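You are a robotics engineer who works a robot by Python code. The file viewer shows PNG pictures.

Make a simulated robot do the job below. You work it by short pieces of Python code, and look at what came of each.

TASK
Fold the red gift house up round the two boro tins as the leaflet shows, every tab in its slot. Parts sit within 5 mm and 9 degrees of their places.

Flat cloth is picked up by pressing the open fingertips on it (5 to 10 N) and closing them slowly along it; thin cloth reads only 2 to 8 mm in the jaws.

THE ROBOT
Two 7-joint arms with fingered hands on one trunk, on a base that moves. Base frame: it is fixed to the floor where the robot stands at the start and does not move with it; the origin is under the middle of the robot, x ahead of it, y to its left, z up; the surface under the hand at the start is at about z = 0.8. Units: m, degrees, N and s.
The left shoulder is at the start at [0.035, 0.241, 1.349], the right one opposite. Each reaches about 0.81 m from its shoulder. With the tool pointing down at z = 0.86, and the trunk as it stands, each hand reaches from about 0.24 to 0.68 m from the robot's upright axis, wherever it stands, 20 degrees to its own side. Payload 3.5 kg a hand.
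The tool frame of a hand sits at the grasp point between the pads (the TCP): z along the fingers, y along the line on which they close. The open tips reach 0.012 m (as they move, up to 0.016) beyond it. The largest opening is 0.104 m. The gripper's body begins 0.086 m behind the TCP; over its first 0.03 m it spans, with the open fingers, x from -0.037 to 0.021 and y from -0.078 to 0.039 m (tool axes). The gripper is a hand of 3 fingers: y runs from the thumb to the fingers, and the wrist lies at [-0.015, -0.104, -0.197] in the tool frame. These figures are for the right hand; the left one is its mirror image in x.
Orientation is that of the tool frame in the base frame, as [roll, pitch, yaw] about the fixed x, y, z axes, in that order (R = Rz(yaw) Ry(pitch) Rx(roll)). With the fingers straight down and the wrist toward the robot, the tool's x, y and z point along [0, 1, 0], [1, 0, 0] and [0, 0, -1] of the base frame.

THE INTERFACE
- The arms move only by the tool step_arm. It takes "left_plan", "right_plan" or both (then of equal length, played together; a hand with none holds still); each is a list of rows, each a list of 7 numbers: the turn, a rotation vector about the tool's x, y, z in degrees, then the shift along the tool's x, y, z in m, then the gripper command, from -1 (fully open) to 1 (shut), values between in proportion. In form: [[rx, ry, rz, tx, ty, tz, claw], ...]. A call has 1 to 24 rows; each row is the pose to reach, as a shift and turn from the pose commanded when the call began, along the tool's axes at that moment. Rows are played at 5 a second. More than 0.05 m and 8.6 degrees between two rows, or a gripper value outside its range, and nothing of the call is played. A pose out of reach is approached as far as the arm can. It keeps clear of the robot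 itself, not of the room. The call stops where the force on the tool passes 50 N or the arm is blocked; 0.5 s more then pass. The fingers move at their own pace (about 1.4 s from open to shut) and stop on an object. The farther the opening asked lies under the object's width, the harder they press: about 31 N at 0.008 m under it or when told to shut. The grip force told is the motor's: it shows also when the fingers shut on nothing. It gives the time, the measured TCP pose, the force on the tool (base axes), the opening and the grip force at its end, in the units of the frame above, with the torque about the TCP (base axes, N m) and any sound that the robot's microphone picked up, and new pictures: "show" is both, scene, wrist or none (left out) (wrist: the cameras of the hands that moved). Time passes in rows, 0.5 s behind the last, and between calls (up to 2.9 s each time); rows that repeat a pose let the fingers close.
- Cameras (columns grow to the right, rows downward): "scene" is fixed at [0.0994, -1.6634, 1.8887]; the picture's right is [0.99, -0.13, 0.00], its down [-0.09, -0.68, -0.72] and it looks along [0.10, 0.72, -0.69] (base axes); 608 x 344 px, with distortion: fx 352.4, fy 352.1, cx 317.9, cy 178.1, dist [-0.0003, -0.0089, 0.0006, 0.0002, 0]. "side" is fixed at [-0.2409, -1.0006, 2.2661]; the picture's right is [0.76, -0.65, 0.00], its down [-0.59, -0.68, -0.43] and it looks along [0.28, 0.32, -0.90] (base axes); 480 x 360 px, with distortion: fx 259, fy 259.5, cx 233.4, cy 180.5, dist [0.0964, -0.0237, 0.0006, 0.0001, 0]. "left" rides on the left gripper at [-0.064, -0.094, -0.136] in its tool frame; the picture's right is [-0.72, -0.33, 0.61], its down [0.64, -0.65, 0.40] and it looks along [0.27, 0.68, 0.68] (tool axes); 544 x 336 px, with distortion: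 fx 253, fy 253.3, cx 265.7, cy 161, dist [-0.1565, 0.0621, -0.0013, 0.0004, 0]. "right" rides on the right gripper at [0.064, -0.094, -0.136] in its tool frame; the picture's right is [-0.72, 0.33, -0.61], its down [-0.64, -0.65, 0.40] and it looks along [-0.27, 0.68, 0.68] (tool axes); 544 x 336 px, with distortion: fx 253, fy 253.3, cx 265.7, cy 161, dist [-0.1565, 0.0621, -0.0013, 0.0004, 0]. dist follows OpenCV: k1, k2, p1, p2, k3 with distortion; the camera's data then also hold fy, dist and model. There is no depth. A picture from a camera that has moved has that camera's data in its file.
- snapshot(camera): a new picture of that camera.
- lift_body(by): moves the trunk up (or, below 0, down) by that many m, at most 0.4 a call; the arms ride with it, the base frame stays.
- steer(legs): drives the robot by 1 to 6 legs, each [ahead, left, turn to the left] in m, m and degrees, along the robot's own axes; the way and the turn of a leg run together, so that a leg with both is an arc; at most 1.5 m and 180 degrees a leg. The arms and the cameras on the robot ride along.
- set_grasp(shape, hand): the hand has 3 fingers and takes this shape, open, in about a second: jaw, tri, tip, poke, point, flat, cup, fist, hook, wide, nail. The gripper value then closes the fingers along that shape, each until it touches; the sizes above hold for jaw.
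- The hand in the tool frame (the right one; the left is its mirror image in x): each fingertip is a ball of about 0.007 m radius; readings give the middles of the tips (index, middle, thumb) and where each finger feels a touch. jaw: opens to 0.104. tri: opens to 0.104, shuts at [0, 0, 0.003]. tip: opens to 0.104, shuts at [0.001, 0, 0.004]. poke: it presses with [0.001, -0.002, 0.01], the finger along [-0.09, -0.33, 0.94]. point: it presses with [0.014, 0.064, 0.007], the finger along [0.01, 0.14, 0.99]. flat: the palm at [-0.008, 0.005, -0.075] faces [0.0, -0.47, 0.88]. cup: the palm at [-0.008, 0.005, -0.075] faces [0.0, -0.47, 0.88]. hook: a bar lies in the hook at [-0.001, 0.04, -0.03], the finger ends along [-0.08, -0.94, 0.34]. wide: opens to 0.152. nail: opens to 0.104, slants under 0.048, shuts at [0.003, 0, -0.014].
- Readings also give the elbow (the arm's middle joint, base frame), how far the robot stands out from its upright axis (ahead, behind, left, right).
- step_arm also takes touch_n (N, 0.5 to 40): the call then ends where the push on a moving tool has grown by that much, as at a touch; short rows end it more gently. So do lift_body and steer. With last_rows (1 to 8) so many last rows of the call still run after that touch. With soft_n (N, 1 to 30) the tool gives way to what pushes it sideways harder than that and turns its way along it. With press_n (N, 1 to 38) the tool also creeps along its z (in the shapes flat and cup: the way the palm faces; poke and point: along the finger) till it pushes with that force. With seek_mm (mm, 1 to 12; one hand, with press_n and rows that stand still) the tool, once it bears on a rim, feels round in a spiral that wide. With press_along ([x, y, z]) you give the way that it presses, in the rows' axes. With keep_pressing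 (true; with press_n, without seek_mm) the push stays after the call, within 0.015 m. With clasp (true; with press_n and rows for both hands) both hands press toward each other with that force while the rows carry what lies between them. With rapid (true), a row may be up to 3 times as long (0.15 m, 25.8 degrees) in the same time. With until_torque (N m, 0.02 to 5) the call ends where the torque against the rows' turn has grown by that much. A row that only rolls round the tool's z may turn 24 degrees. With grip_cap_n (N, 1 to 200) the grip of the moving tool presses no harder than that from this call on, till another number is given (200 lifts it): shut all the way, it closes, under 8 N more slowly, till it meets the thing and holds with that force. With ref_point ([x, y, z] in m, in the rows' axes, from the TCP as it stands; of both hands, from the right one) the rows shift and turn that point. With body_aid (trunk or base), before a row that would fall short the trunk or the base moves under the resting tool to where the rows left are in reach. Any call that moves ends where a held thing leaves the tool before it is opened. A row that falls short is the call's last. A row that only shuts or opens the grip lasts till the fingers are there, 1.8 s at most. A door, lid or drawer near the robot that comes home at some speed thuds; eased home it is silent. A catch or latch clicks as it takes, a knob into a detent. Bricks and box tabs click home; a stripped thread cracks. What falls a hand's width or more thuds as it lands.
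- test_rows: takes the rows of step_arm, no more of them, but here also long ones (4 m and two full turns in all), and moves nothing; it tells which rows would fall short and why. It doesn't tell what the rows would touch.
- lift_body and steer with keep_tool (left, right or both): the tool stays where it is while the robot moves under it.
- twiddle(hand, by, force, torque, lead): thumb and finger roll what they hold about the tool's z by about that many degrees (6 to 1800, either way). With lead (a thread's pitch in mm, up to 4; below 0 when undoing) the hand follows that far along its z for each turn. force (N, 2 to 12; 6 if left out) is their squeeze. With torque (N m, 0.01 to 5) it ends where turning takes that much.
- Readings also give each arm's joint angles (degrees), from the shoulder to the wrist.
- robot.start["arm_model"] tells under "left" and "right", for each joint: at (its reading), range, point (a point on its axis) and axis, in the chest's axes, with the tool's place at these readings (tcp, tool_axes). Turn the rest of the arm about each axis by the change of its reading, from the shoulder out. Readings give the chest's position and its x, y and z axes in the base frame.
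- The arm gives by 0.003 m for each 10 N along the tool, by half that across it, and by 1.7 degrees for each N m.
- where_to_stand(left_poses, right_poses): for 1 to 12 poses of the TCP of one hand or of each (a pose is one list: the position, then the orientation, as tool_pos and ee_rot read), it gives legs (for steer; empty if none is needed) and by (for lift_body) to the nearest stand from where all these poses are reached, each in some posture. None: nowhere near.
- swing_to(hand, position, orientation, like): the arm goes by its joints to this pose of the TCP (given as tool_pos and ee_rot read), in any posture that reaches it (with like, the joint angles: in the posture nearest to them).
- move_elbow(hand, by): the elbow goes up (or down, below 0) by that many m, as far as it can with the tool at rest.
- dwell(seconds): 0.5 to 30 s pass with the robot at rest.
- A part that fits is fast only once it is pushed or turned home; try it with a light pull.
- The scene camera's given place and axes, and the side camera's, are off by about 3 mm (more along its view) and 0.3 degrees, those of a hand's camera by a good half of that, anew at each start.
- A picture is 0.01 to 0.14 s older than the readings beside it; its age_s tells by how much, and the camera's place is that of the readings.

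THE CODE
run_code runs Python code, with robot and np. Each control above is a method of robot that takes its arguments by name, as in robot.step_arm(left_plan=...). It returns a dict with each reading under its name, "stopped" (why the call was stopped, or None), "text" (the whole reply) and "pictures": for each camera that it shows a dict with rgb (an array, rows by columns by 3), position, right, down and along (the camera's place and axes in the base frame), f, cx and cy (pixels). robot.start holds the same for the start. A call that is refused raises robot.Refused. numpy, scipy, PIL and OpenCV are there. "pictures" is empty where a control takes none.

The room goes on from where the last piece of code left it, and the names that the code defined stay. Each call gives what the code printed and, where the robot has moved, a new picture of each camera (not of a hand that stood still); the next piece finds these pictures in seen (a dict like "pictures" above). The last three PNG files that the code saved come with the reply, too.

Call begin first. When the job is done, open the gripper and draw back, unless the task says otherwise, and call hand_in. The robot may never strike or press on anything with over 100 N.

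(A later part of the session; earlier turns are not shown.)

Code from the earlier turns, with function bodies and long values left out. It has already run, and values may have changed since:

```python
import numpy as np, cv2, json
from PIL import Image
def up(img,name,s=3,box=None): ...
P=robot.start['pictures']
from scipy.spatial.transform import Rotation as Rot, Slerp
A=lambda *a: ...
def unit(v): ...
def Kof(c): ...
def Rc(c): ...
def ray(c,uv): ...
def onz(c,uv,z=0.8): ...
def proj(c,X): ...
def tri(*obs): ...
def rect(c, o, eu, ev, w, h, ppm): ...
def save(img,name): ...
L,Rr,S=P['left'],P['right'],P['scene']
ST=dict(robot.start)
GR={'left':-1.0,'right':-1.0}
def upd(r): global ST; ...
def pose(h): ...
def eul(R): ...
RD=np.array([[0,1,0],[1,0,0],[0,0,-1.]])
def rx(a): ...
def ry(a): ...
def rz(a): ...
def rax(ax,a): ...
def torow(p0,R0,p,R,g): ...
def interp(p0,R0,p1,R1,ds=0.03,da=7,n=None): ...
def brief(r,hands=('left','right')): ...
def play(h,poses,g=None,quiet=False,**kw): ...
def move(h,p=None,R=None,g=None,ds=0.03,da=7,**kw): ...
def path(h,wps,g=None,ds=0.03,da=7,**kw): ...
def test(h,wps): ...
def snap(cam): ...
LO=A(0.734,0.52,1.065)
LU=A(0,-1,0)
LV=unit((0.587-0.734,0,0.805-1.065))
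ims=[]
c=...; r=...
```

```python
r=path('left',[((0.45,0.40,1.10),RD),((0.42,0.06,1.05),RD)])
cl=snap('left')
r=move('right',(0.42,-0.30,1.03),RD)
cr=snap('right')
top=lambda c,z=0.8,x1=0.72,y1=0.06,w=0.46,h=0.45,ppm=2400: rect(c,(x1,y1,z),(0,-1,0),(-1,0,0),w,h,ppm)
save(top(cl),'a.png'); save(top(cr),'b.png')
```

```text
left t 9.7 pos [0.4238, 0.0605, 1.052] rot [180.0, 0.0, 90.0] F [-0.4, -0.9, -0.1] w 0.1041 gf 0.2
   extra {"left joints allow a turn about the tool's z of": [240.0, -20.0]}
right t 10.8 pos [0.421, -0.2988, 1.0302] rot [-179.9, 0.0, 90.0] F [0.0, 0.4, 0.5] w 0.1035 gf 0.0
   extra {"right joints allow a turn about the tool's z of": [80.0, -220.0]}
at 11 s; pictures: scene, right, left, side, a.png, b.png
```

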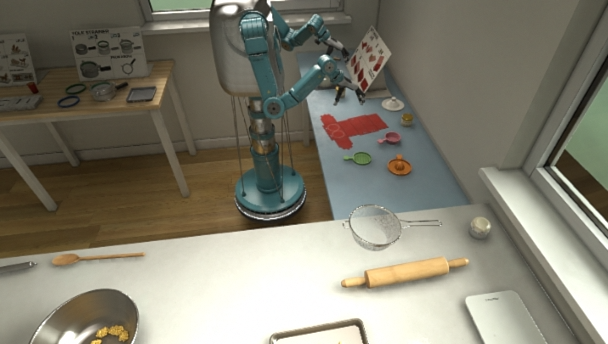

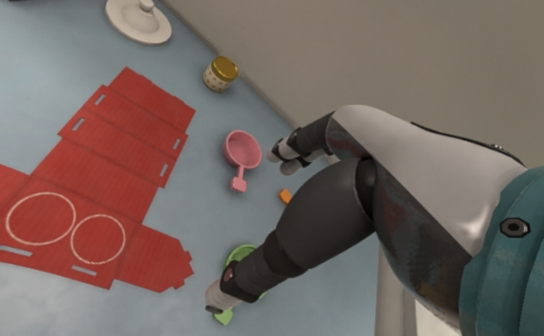

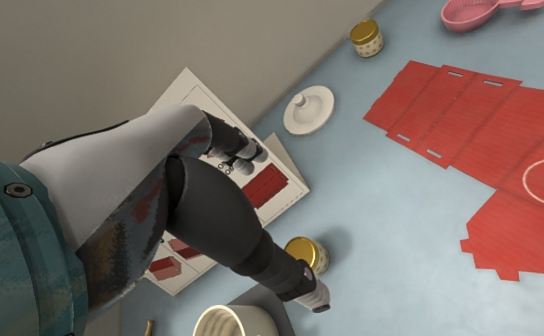

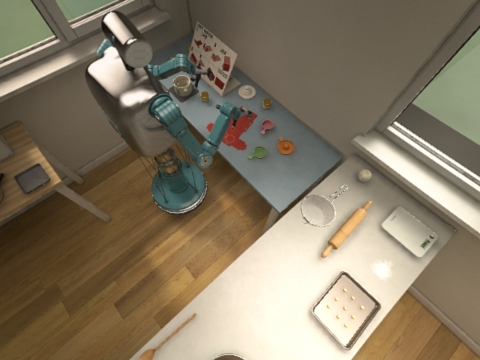

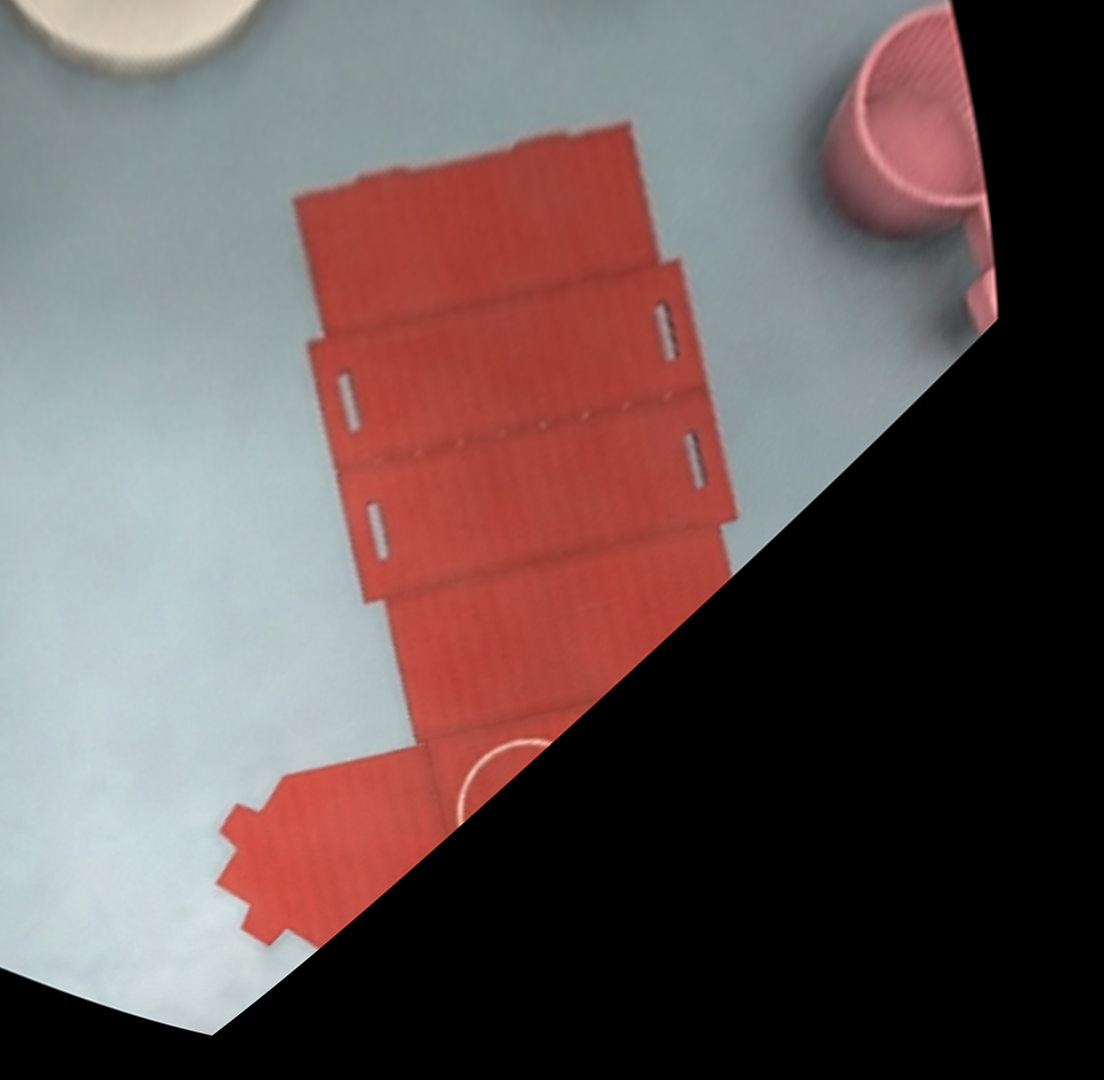

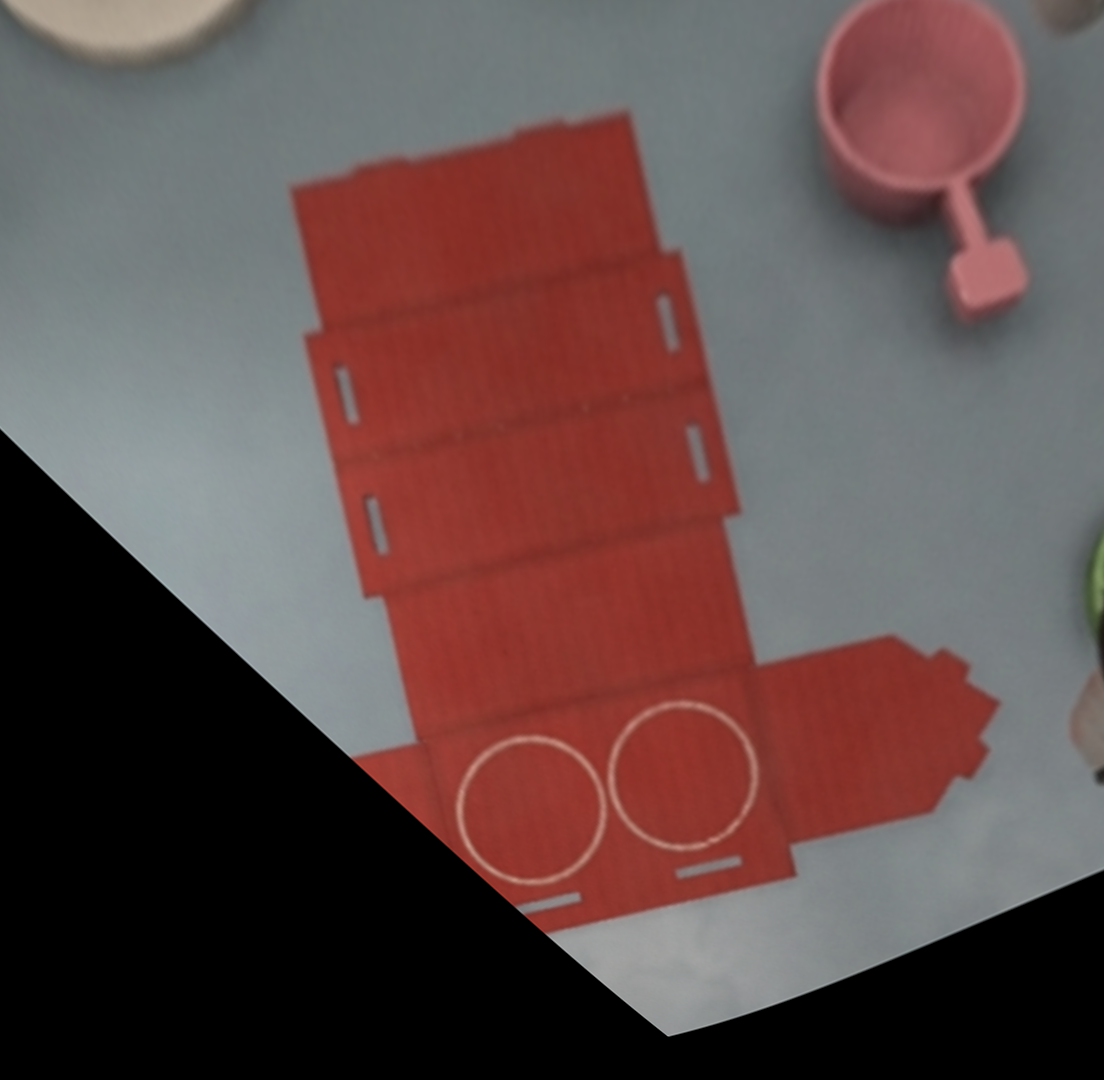

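```python
r=upd(robot.set_grasp(shape='nail',hand='right')); print(r['right_fingertips'],r['right_gripper_width'])
out=[]
for g in (-0.5,-0.1,0.1,0.3,0.6,1.0):
    r=move('right',None,None,g=g,quiet=True)
    r=move('right',None,None,g=g,quiet=True)
    print(g,r['right_fingertips'],r['right_gripper_width'],r['right_grip_force'])
    c=snap('right'); out.append(cv2.resize(c['rgb'][100:336,180:420],None,fx=2.2,fy=2.2,interpolation=cv2.INTER_CUBIC))
save(np.vstack([np.hstack(out[:3]),np.hstack(out[3:])]),'a.png')
```

```text
[[0.0005, 0.0579, 0.0032], [-0.0091, -0.0031, -0.0447], [-0.0001, -0.0586, 0.0022]] 0.0981
-0.5 [[-0.0001, 0.0461, 0.0034], [-0.0078, -0.0042, -0.0464], [0.0005, -0.0473, 0.0026]] 0.0793 0.1
-0.1 [[0.0003, 0.0344, -0.0068], [-0.0078, -0.0042, -0.0464], [0.0002, -0.0367, -0.0082]] 0.0562 0.1
0.1 [[0.0006, 0.031, -0.0131], [-0.0078, -0.0042, -0.0464], [0.0013, -0.0308, -0.0137]] 0.0475 0.0
0.3 [[0.002, 0.0253, -0.0136], [-0.0078, -0.0042, -0.0464], [0.0009, -0.0262, -0.0153]] 0.0362 0.1
0.6 [[0.0024, 0.018, -0.0129], [-0.0078, -0.0042, -0.0464], [0.0024, -0.0192, -0.0141]] 0.0208 0.1
1.0 [[0.0042, 0.003, -0.0136], [-0.0088, -0.0042, -0.0527], [0.003, -0.006, -0.0141]] 0.0 30.6
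at 22 s; pictures: scene, right, side, a.png
```

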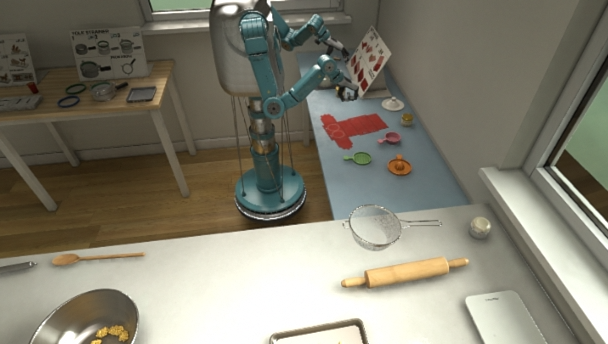

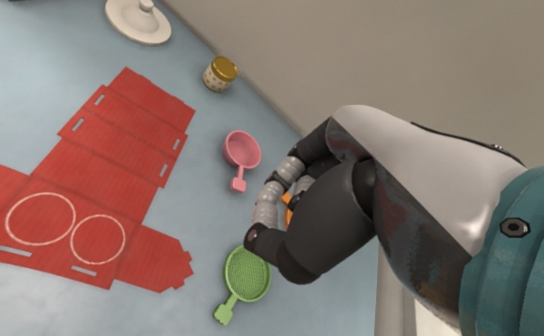

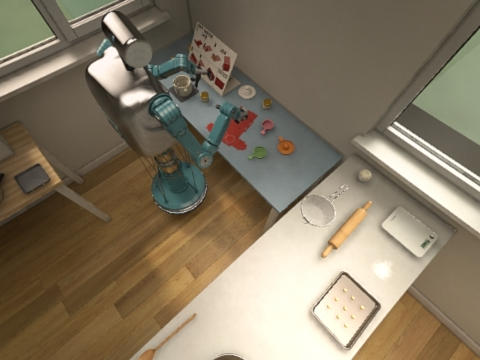

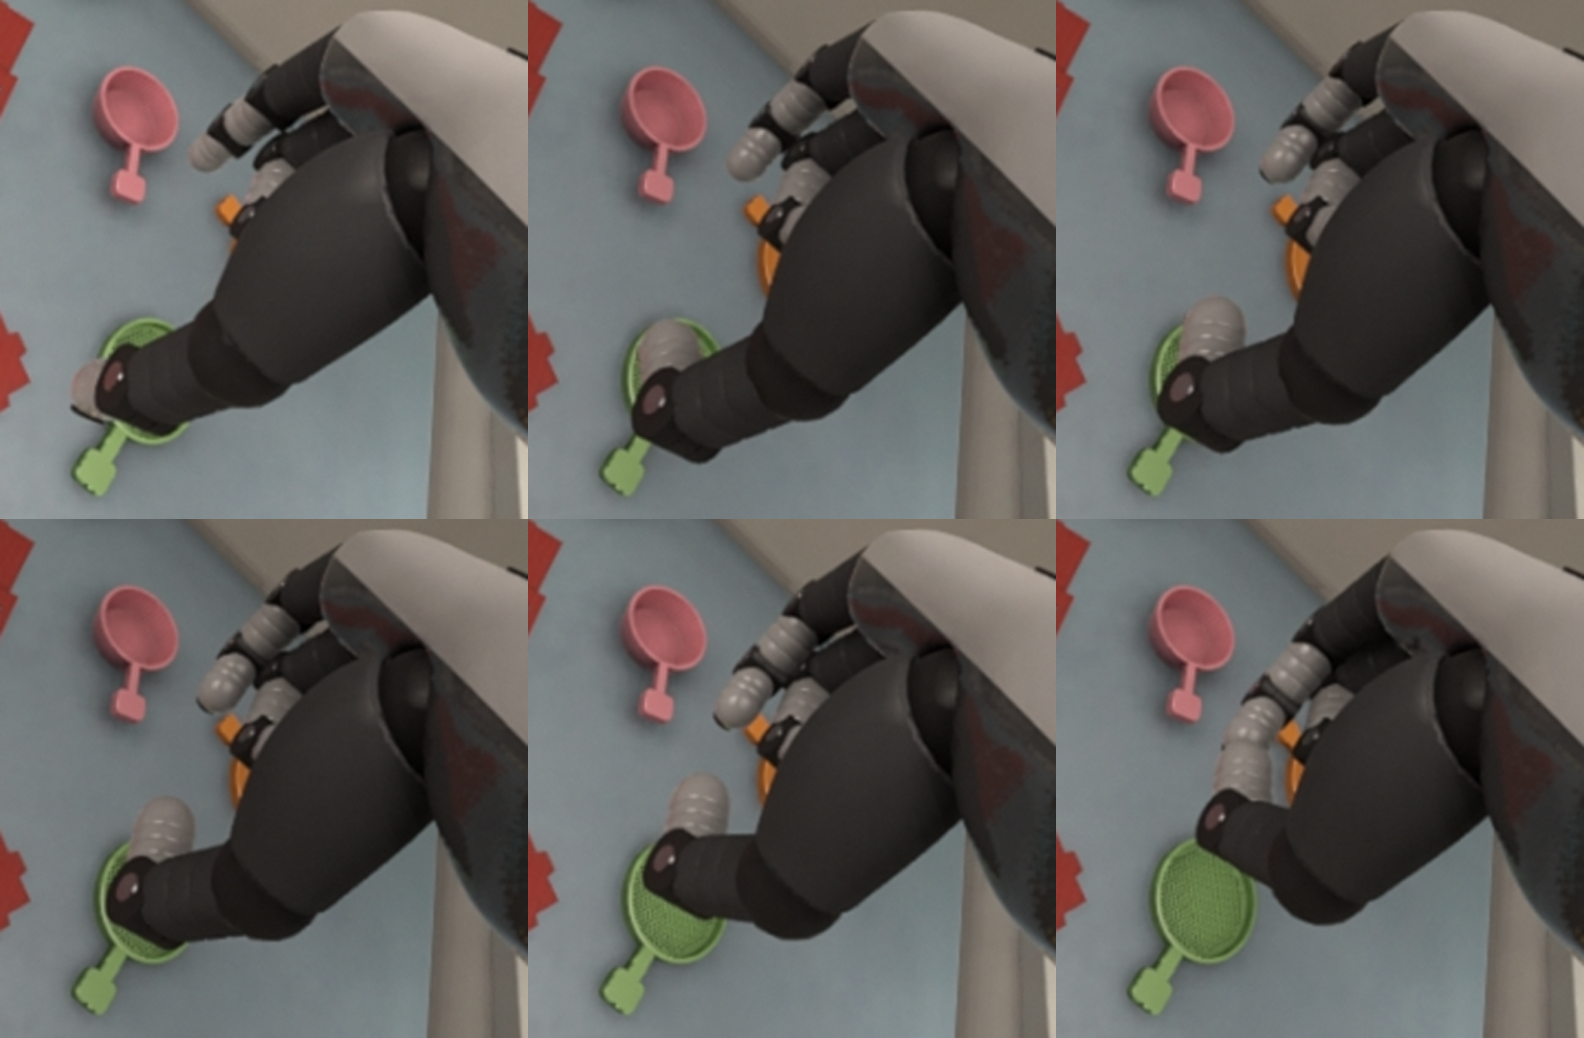

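```python
CAMP={'left':A(-0.064,-0.094,-0.136),'right':A(0.064,-0.094,-0.136)}
def camof(h,p,R):
    c0=robot.start['pictures'][h]; p0=A(robot.start[h+'_tool_pos']); R0=Rot.from_euler('xyz',robot.start[h+'_ee_rot'],degrees=True).as_matrix()
    T=R@R0.T; c=dict(c0); c['position']=A(p)+T@(c0['position']-p0)
    for k in('right','down','along'): c[k]=T@c0[k]
    return c
r=move('right',None,None,g=0.3,quiet=True)
RL=rz(-20)@ry(-55)@RD
pl=A(0.50,0.06,1.06)
c=camof('left',pl,RL); print(c['position'],ray(c,(400,150)))
pr=c['position']+0.2*ray(c,(420,150)); print(pr)
RR=rz(45)@RD
test('left',[(pl,RL)]); test('right',[(pr,RR)])
```

```text
[0.3251 0.0557 1.0596] [ 0.877  -0.4649 -0.1214]
[ 0.4944 -0.0456  1.0269]
every row is in reach
left fingertips at the last pose, as now bent (base frame): [[0.531, 0.043, 1.103], [0.538, 0.058, 1.103], [0.469, 0.072, 1.008]]
every row is in reach
right fingertips at the last pose, as now bent (base frame): [[0.51, -0.027, 1.041], [0.496, -0.054, 1.074], [0.473, -0.063, 1.042]]
at 23 s; pictures: scene, right, side
```

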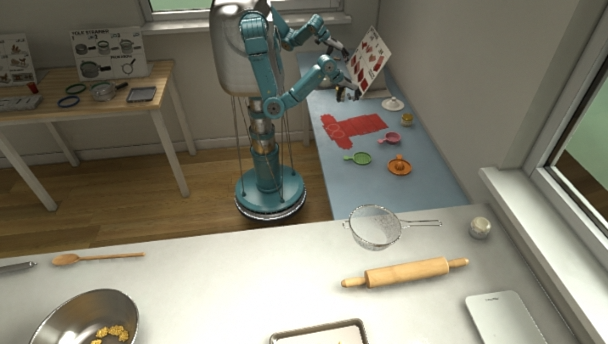

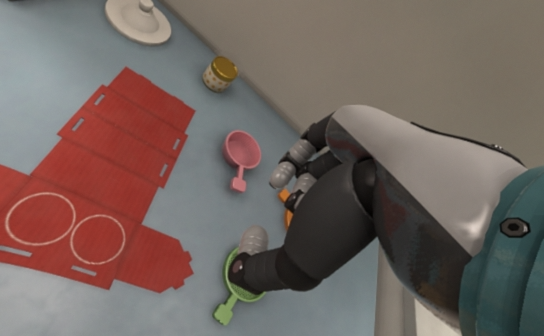

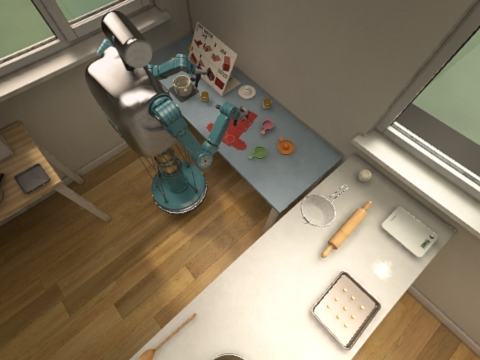

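```python
r=move('left',pl,RL)
RR=rz(55)@RD
pr=A(0.485,-0.055,1.045)
r=move('right',pr,RR)
c=snap('left'); p,R=pose('right')
def sideview(c,h,x0=0.002,ppm=6000):
    p,R=pose(h)
    im=rect(c,p+R@A(x0,0.08,-0.12),-R[:,1],R[:,2],0.18,0.15,ppm).copy()
    for yy in np.arange(-0.1,0.081,0.01):
        for zz in np.arange(-0.12,0.03,0.01):
            cv2.circle(im,(int((0.08-yy)*ppm),int((zz+0.12)*ppm)),2 if abs(yy)+abs(zz)>1e-6 else 5,(0,255,0),-1)
    for t in ST[h+'_fingertips']:
        cv2.circle(im,(int((0.08-t[1])*ppm),int((t[2]+0.12)*ppm)),int(0.007*ppm),(255,255,0),1)
    return im
save(sideview(c,'right'),'a.png'); print(ST['right_fingertips'], R.T@(c['position']-p))
```

```text
left t 25.6 pos [0.4986, 0.0606, 1.0565] rot [125.0, -0.2, 70.0] F [-0.5, 0.2, 0.2] w 0.1041 gf 0.0
   extra {"left joints allow a turn about the tool's z of": [130.0, -50.0]}
right t 27.9 pos [0.4828, -0.0548, 1.0464] rot [-179.9, -0.1, 145.1] F [0.7, 0.9, -0.9] w 0.0358 gf 0.0
   extra {"right joints allow a turn about the tool's z of": [100.0, -100.0]}
[[0.0012, 0.0251, -0.0141], [-0.0075, -0.0039, -0.0472], [0.0022, -0.0261, -0.0149]] [ 0.1967 -0.0003 -0.0096]
at 28 s; pictures: scene, right, left, side, a.png
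```

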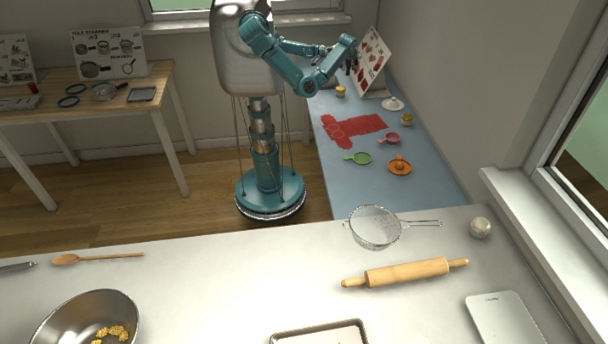

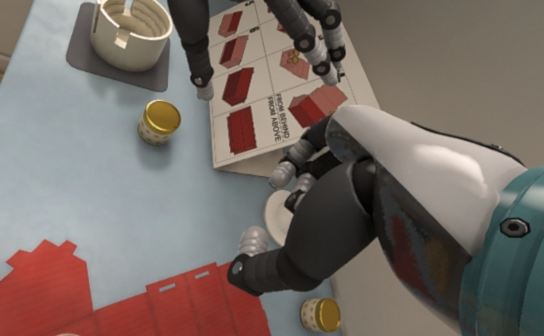

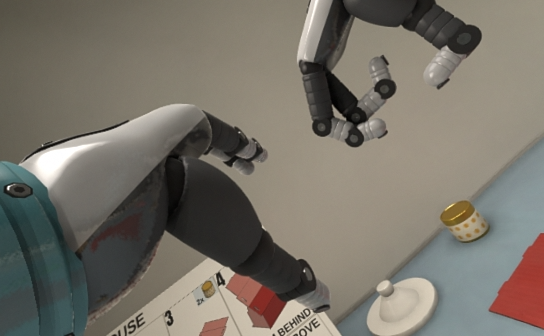

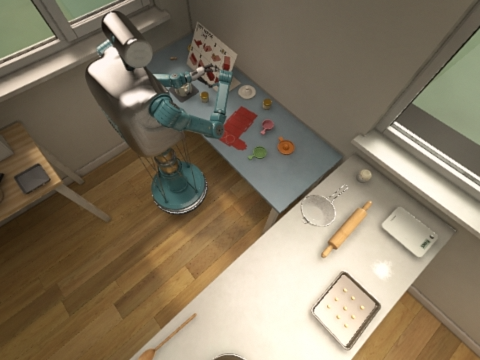

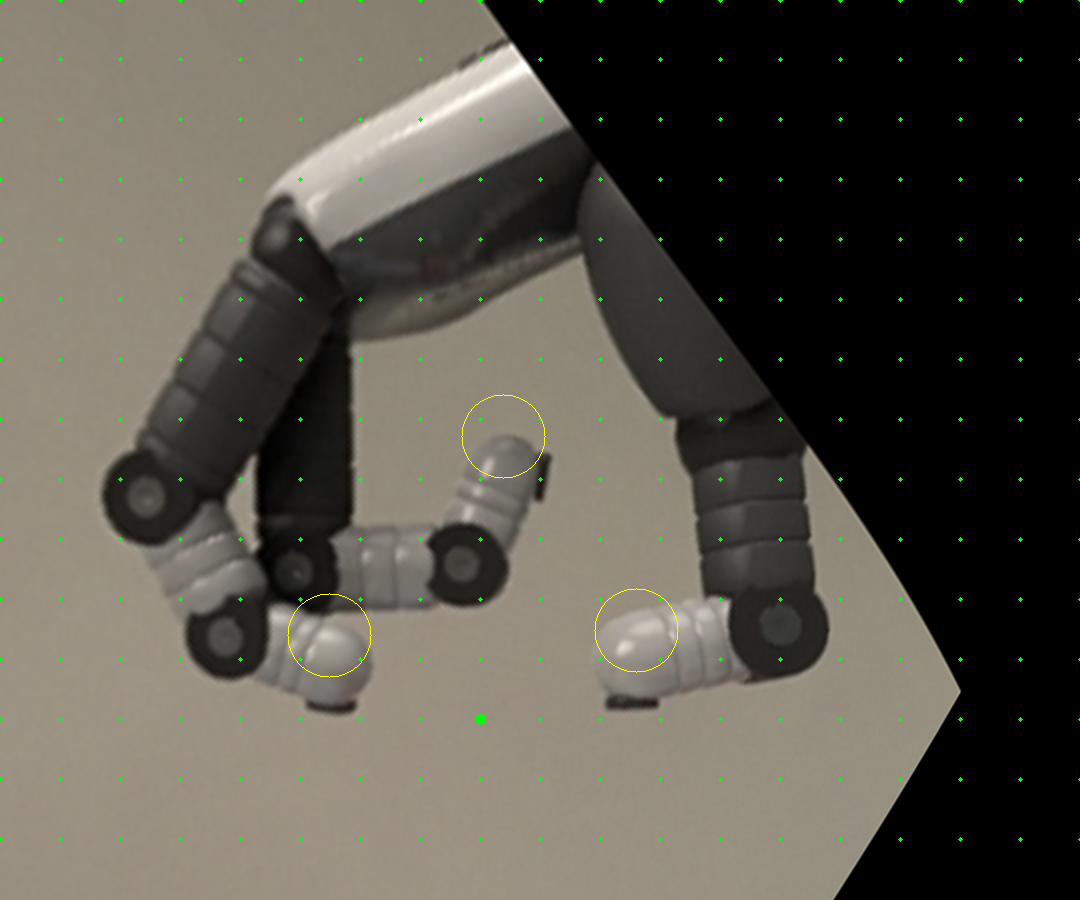

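```python
r=move('right',(0.42,-0.28,1.06),RD)
r=move('left',(0.42,0.16,1.10),RD)
CAL={'left':[],'right':[]}
def look_pose(h,target,R,dist,uv):
    c=camof(h,A(0,0,0),R); d=ray(c,uv)
    return A(target)-dist*d-c['position']
def shot(h):
    r=robot.snapshot(camera=h); upd(r)
    c=dict(r['pictures'][h]); c['tool']=pose(h); c['h']=h; return c
tg=A(0.46,-0.18,0.8)
cands=[]
for yaw,pit,dist in [(0,0,0.42),(0,15,0.36),(25,10,0.38),(50,10,0.38),(-20,10,0.40),(0,0,0.32),(30,-15,0.36),(70,10,0.36)]:
    R=rz(yaw)@ry(pit)@RD; p=look_pose('right',tg,R,dist,(135,170)); cands.append((p,R)); print(yaw,pit,p)
    p0,R0=pose('right'); print(robot.test_rows(right_plan=[torow(p0,R0,p,R,0.3)])['text'].split('\n')[0])
```

```text
right t 30.1 pos [0.4212, -0.2792, 1.0573] rot [180.0, 0.2, 89.9] F [0.3, -0.2, 0.1] w 0.0358 gf 0.0
   extra {"right joints allow a turn about the tool's z of": [40.0, -220.0]}
left t 32.4 pos [0.4183, 0.1596, 1.1001] rot [-180.0, 0.2, 90.1] F [0.8, 0.6, 0.0] w 0.1041 gf 0.0
   extra {"left joints allow a turn about the tool's z of": [240.0, -10.0]}
0 0 [ 0.3752 -0.2808  1.0405]
every row is in reach
0 15 [ 0.451  -0.2757  0.9954]
every row is in reach
25 10 [ 0.4729 -0.2815  1.0131]
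every row is in reach
50 10 [ 0.5146 -0.2665  1.0131]
every row is in reach
-20 10 [ 0.3918 -0.2607  1.0323]
every row is in reach
0 0 [ 0.4178 -0.2723  0.9504]
every row is in reach
30 -15 [ 0.4165 -0.3156  0.9648]
every row is in reach
70 10 [ 0.5411 -0.2371  0.9939]
every row is in reach
at 32 s; pictures: scene, right, left, side
```

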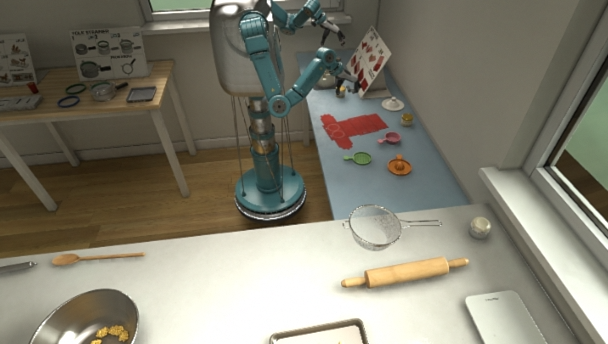

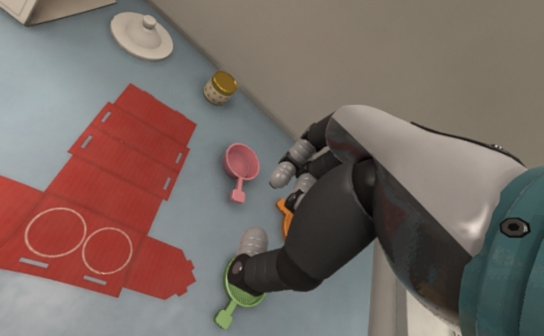

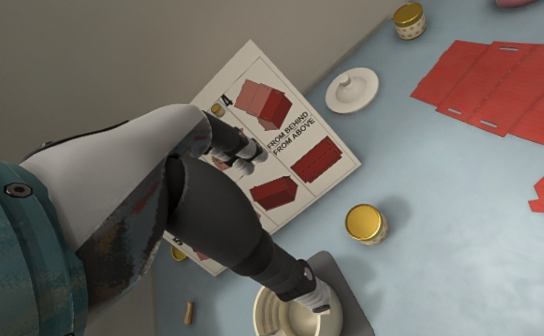

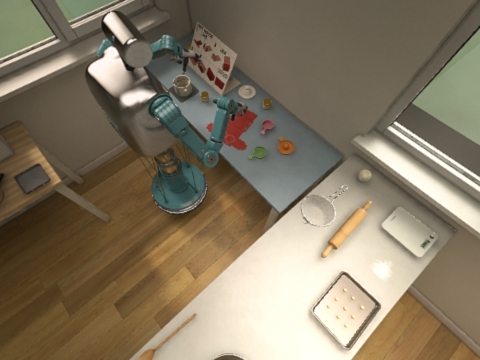

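```python
def settle(t=0.6):
    return upd(robot.dwell(seconds=t))
for p,R in cands:
    move('right',p,R,quiet=True); settle(); c=shot('right'); CAL['right'].append(c); print(c['tool'][0]-p)
move('right',(0.40,-0.42,1.05),RD)
for yaw,pit,dist in [(0,0,0.42),(0,15,0.36),(-25,10,0.38),(-50,10,0.38),(-10,10,0.44),(0,0,0.32),(-30,-15,0.36),(-70,10,0.36)]:
    R=rz(yaw)@ry(pit)@RD; p=look_pose('left',tg,R,dist,(400,170))
    p0,R0=pose('left'); t=robot.test_rows(left_plan=[torow(p0,R0,p,R,-1)])['text'].split('\n')[0]; print(yaw,pit,p,t)
    if t.startswith('every'):
        move('left',p,R,quiet=True); settle(); c=shot('left'); CAL['left'].append(c); print(c['tool'][0]-p)
for h in CAL:
    ims=[top(c,0.802,ppm=900) for c in CAL[h]]
    while len(ims)<8: ims.append(ims[0]*0)
    save(np.vstack([np.hstack(ims[:4]),np.hstack(ims[4:8])]),h+'.png')
```

```text
[-0.0007 -0.0011 -0.001 ]
[0.0016 0.0009 0.0003]
[-0.0021 -0.0005  0.002 ]
[-0.0004 -0.002   0.0004]
[ 0.0008  0.0003 -0.0001]
[-0.0002  0.0008 -0.0001]
[ 0.0015 -0.001  -0.0007]
[-0.0003  0.      0.0017]
right t 51.4 pos [0.3984, -0.4181, 1.0489] rot [-179.9, -0.1, 90.1] F [0.2, -0.5, 0.3] w 0.0361 gf 0.0
   extra {"right joints allow a turn about the tool's z of": [130.0, -30.0]}
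0 0 [ 0.3784 -0.078   1.0465] every row is in reach
[ 0.0022 -0.001   0.001 ]
0 15 [ 0.4552 -0.0835  1.0003] every row is in reach
[-0.003   0.001   0.0005]
-25 10 [ 0.4768 -0.0793  1.0184] every row is in reach
[ 0.0026 -0.0005 -0.0015]
-50 10 [ 0.5177 -0.0958  1.0184] every row is in reach
[ 0.0004  0.0003 -0.0002]
-10 10 [ 0.4361 -0.0704  1.0762] every row is in reach
[ 0.0003 -0.0003  0.0017]
0 0 [ 0.4202 -0.0871  0.9561] every row is in reach
[ 0.0001 -0.0015 -0.0003]
-30 -15 [ 0.4179 -0.0442  0.9711] every row is in reach
[-0.0014  0.0012  0.0005]
-70 10 [ 0.5431 -0.1261  0.9991] left hand would fall short: row 1 (row 1: joint 2 at its end (1 is at the shoulder); short by 0.009 m and 3.0 degrees; the last pose is in reach with the trunk moved by -0.05 m; with body_aid the robot looks for a place from which the rows are in reach)
at 66 s; pictures: scene, right, left, side, left.png, right.png
```

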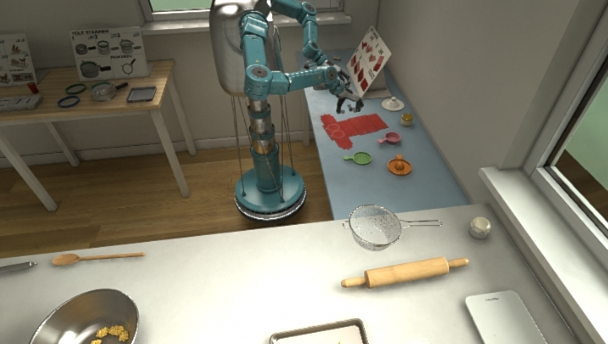

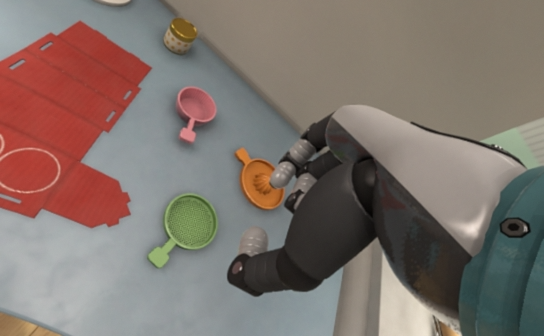

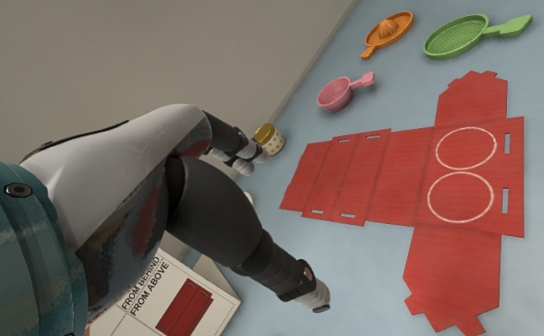

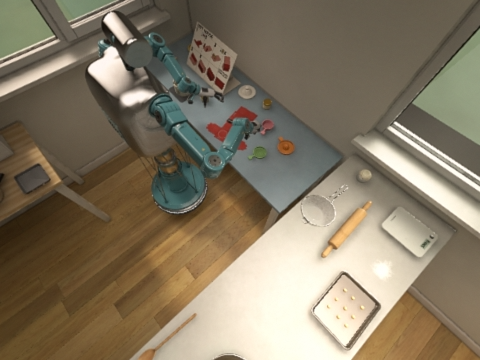

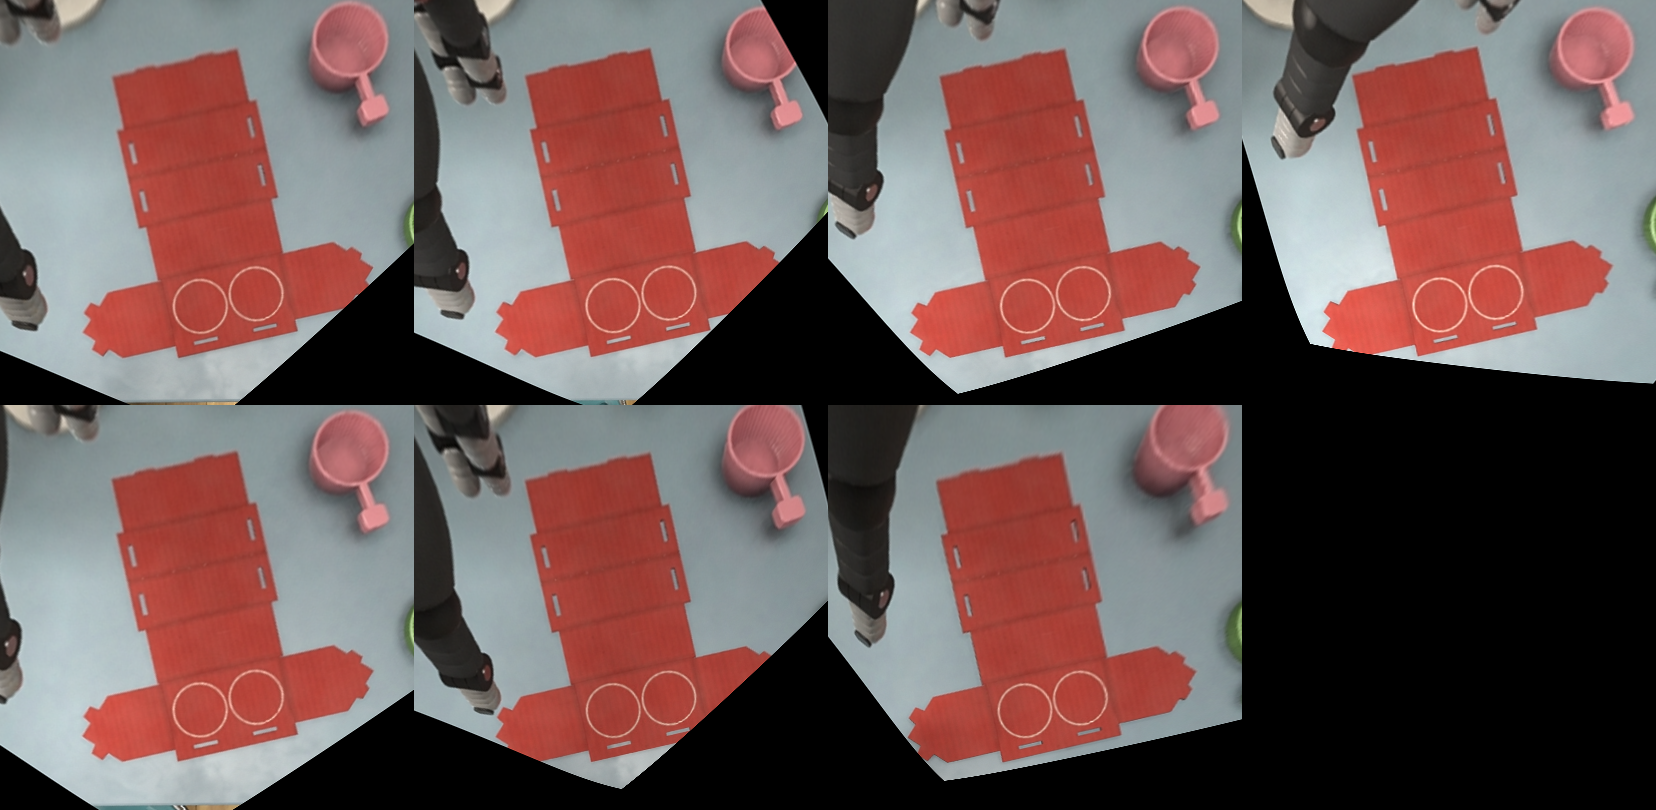

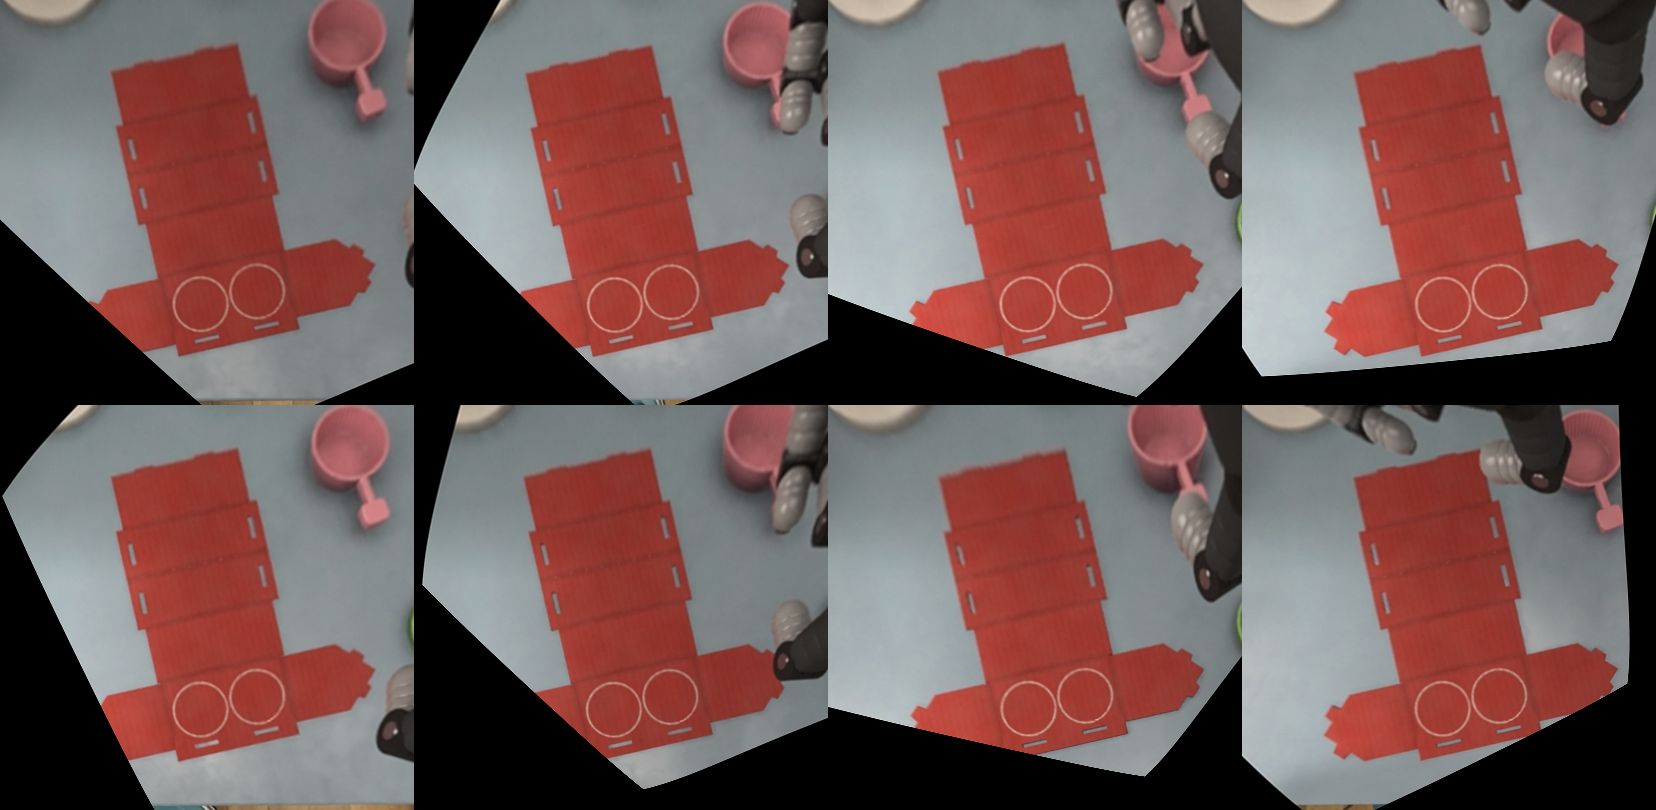

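```python
from scipy.optimize import least_squares
def redness(im):
    f=im.astype(np.float32); return (f[...,0]-f[...,1])/(f[...,0]+f[...,1]+20)
ppm=2400
ref=top(CAL['left'][4],0.802); refr=redness(ref)
feat=[(301,200),(632,125),(350,405),(668,335),(380,533),(697,463),(548,907),(706,873),(533,815),(682,783),(474,951),(790,882),(240,870),(975,715),(372,602),(735,522),(410,745),(752,672)]
hw=[30,30,40,40,40,40,42,42,85,85,30,30,70,65,25,25,30,30]
obs=[]
for h in CAL:
    for i,c in enumerate(CAL[h]):
        im=top(c,0.802); rr=redness(im); valid=im.sum(2)>0
        for j,((u,v),w) in enumerate(zip(feat,hw)):
            T=refr[v-w:v+w+1,u-w:u+w+1]; m=16
            if not valid[v-w-m:v+w+1+m,u-w-m:u+w+1+m].all(): continue
            res=cv2.matchTemplate(rr[v-w-m:v+w+1+m,u-w-m:u+w+1+m],T,cv2.TM_CCOEFF_NORMED)
            _,mx,_,(a,b)=cv2.minMaxLoc(res)
            if mx<0.8 or a in(0,2*m) or b in (0,2*m): continue
            da=0.5*(res[b,a-1]-res[b,a+1])/(res[b,a-1]-2*res[b,a]+res[b,a+1]); db=0.5*(res[b-1,a]-res[b+1,a])/(res[b-1,a]-2*res[b,a]+res[b+1,a])
            X=A(0.72-(v+b+db-m)/ppm,0.06-(u+a+da-m)/ppm,0.802)
            obs.append((h,i,j,proj(c,X)[0]))
print(len(obs))
def corr(c,x):
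    c=dict(c); M=Rc(c); c['position']=A(c['position'])+M.T@x[:3]
    M2=Rot.from_rotvec(x[3:6]).as_matrix()@M
    c['right'],c['down'],c['along']=M2; return c
X0=np.array([[0.72-v/ppm,0.06-u/ppm,0.802] for u,v in feat])
def resid(x):
    cc={h:[corr(c,x[k*6:k*6+6]) for c in CAL[h]] for k,h in enumerate(('left','right'))}
    X=x[12:].reshape(-1,3)
    r=[proj(cc[h][i],X[j])[0]-uv for h,i,j,uv in obs]
    return np.concatenate([np.ravel(r),x[[0,1,2,6,7,8]]/0.002*0.3,x[[3,4,5,9,10,11]]/0.004*0.3])
x0=np.r_[np.zeros(12),X0.ravel()]
s=least_squares(resid,x0,loss='soft_l1',f_scale=0.3,x_scale=0.001)
print(np.sqrt(np.mean(resid(x0)**2)),np.sqrt(np.mean(resid(s.x)**2)))
print(s.x[:12].reshape(2,6)); print(s.x[12:].reshape(-1,3))
```

```text
221
0.9648812037119997 0.4494337803155427
[[-0.0009 -0.006  -0.0028  0.0157  0.0059  0.0105]
 [ 0.0021 -0.0011  0.0014 -0.0058  0.0065  0.0127]]
[[ 0.6373 -0.0616  0.8019]
 [ 0.6703 -0.1997  0.8028]
 [ 0.5519 -0.0835  0.8017]
 [ 0.5837 -0.2167  0.8017]
 [ 0.4987 -0.0971  0.8019]
 [ 0.5304 -0.2297  0.8018]
 [ 0.3426 -0.1706  0.803 ]
 [ 0.358  -0.2368  0.8026]
 [ 0.3811 -0.1635  0.8025]
 [ 0.3956 -0.2257  0.8029]
 [ 0.3236 -0.1397  0.8018]
 [ 0.3549 -0.2721  0.8024]
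 [ 0.3559 -0.0407  0.8017]
 [ 0.4264 -0.3481  0.8016]
 [ 0.4695 -0.0941  0.8019]
 [ 0.5058 -0.2461  0.8019]
 [ 0.4098 -0.1111  0.8024]
 [ 0.4429 -0.2544  0.8023]]
at 66 s; pictures: none, as the robot has not moved
```

```python
def corr(c,x):
    c=dict(c); M=Rc(c); c['position']=A(c['position'])+M.T@x[:3]
    M2=Rot.from_rotvec(x[3:6]).as_matrix()@M
    c['right'],c['down'],c['along']=M2
    if len(x)>6:
        c['f']=c['f']*(1+x[6]); c['fy']=c['fy']*(1+x[6]+x[10]); c['cx']+=x[7]*253; c['cy']+=x[8]*253
        d=np.array(c['dist'],float); d[0]+=x[9]; c['dist']=d
    return c
NP=11
sig=A(0.002,0.002,0.002,0.004,0.004,0.004,0.01,0.01,0.01,0.01,0.002)
def resid(x,full=False):
    cc={h:[corr(c,x[k*NP:k*NP+NP]) for c in CAL[h]] for k,h in enumerate(('left','right'))}
    X=x[2*NP:].reshape(-1,3)
    r=[proj(cc[h][i],X[j])[0]-uv for h,i,j,uv in obs]
    if full: return np.array(r)
    return np.concatenate([np.ravel(r),x[:NP]/sig*0.3,x[NP:2*NP]/sig*0.3])
x0=np.r_[np.zeros(2*NP),X0.ravel()]
s=least_squares(resid,x0,loss='soft_l1',f_scale=0.3,x_scale=0.001)
rr=resid(s.x,True); print(np.sqrt(np.mean(rr**2)))
print(s.x[:2*NP].reshape(2,NP)); print(s.x[2*NP:].reshape(-1,3))
for h in CAL:
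    for i in range(len(CAL[h])):
        m=np.array([o[0]==h and o[1]==i for o in obs]); print(h,i,rr[m].mean(0),rr[m].std(0))
```

```text
0.430608906717261
[[ 0.001  -0.0062 -0.0007  0.0068  0.0012  0.0081 -0.0043  0.01   -0.0079 -0.0006 -0.0078]
 [ 0.0034 -0.0011  0.0006 -0.0009 -0.0019  0.0095 -0.0088  0.0073  0.0036 -0.0008  0.0055]]
[[ 0.6387 -0.0615  0.8017]
 [ 0.6715 -0.2007  0.803 ]
 [ 0.5527 -0.0832  0.8014]
 [ 0.5843 -0.2173  0.8019]
 [ 0.4992 -0.0967  0.8017]
 [ 0.5305 -0.2302  0.802 ]
 [ 0.3424 -0.1698  0.8028]
 [ 0.3574 -0.2364  0.8026]
 [ 0.3809 -0.1629  0.8024]
 [ 0.3951 -0.2254  0.8029]
 [ 0.3234 -0.1386  0.8008]
 [ 0.3541 -0.2718  0.8027]
 [ 0.3559 -0.0392  0.8004]
 [ 0.4254 -0.3485  0.8028]
 [ 0.4698 -0.0936  0.8016]
 [ 0.5057 -0.2465  0.8022]
 [ 0.4099 -0.1105  0.8023]
 [ 0.4425 -0.2546  0.8026]]
left 0 [-0.471 -0.342] [0.1082 0.1145]
left 1 [ 0.4288 -0.1338] [0.2695 0.1863]
left 2 [-0.9907  0.2919] [0.2782 0.1045]
left 3 [-0.2521 -0.046 ] [0.1265 0.1124]
left 4 [0.4484 0.4168] [0.1488 0.0644]
left 5 [0.1566 0.2064] [0.1311 0.1085]
left 6 [ 0.3005 -1.0382] [0.211 0.17 ]
right 0 [-0.0468  0.0625] [0.0946 0.113 ]
right 1 [-0.0225 -0.5307] [0.1404 0.2156]
right 2 [0.1414 0.7004] [0.2065 0.2097]
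right 3 [ 0.3448 -0.3829] [0.1708 0.1249]
right 4 [-0.2032  0.0522] [0.1096 0.1059]
right 5 [0.1736 0.3518] [0.1398 0.2051]
right 6 [-0.3724 -0.0636] [0.4088 0.0639]
right 7 [-0.071   0.0106] [0.1281 0.2488]
at 66 s; pictures: none, as the robot has not moved
```

```python
CX={'left':s.x[:NP].copy(),'right':s.x[NP:2*NP].copy()}
def shot(h):
    r=robot.snapshot(camera=h); upd(r)
    c=dict(r['pictures'][h])
    if h in CX: c=corr(c,CX[h]); c['tool']=pose(h)
    c['h']=h; return c
BO=A(0.388,-0.1942,0.8); BA=13.2
def setB(o,a):
    global BO,BA,U,V,Z
    BO=A(o);BA=a;U=A(np.cos(np.radians(a)),np.sin(np.radians(a)),0);V=A(-U[1],U[0],0);Z=A(0,0,1)
setB(BO,BA)
def B(u,v,z=0): return BO+u*U+v*V+z*Z
def toB(p): d=A(p)-BO; return A(d@U,d@V,d[2])
def btop(c,z=0.002,u1=0.30,v1=0.19,w=0.38,h=0.37,ppm=3000): return rect(c,B(u1,v1,z),-V,-U,w,h,ppm)
def grid(im,u1,v1,ppm,step=0.01):
    im=im.copy()
    for u in np.arange(np.floor(u1/step)*step,u1-im.shape[0]/ppm,-step):
        for v in np.arange(np.floor(v1/step)*step,v1-im.shape[1]/ppm,-step):
            big=abs(round(u/step))%5==0 and abs(round(v/step))%5==0
            cv2.circle(im,(int(round((v1-v)*ppm)),int(round((u1-u)*ppm))),3 if big else 1,(0,255,0) if not(abs(u)<1e-6 and abs(v)<1e-6) else (0,0,255),-1)
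    return im
c1=corr(CAL['left'][4],CX['left']); c2=corr(CAL['right'][7],CX['right']); c3=corr(CAL['left'][6],CX['left'])
save(grid(btop(c1),0.30,0.19,3000),'a.png')
save(np.vstack([grid(btop(corr(c,CX[c['h']]),0.002,0.06,0.18,0.36,0.13,4500),0.06,0.18,4500) for c in (CAL['right'][3],CAL['left'][2])]),'b.png')
```

```text
at 66 s; pictures: a.png, b.png
```

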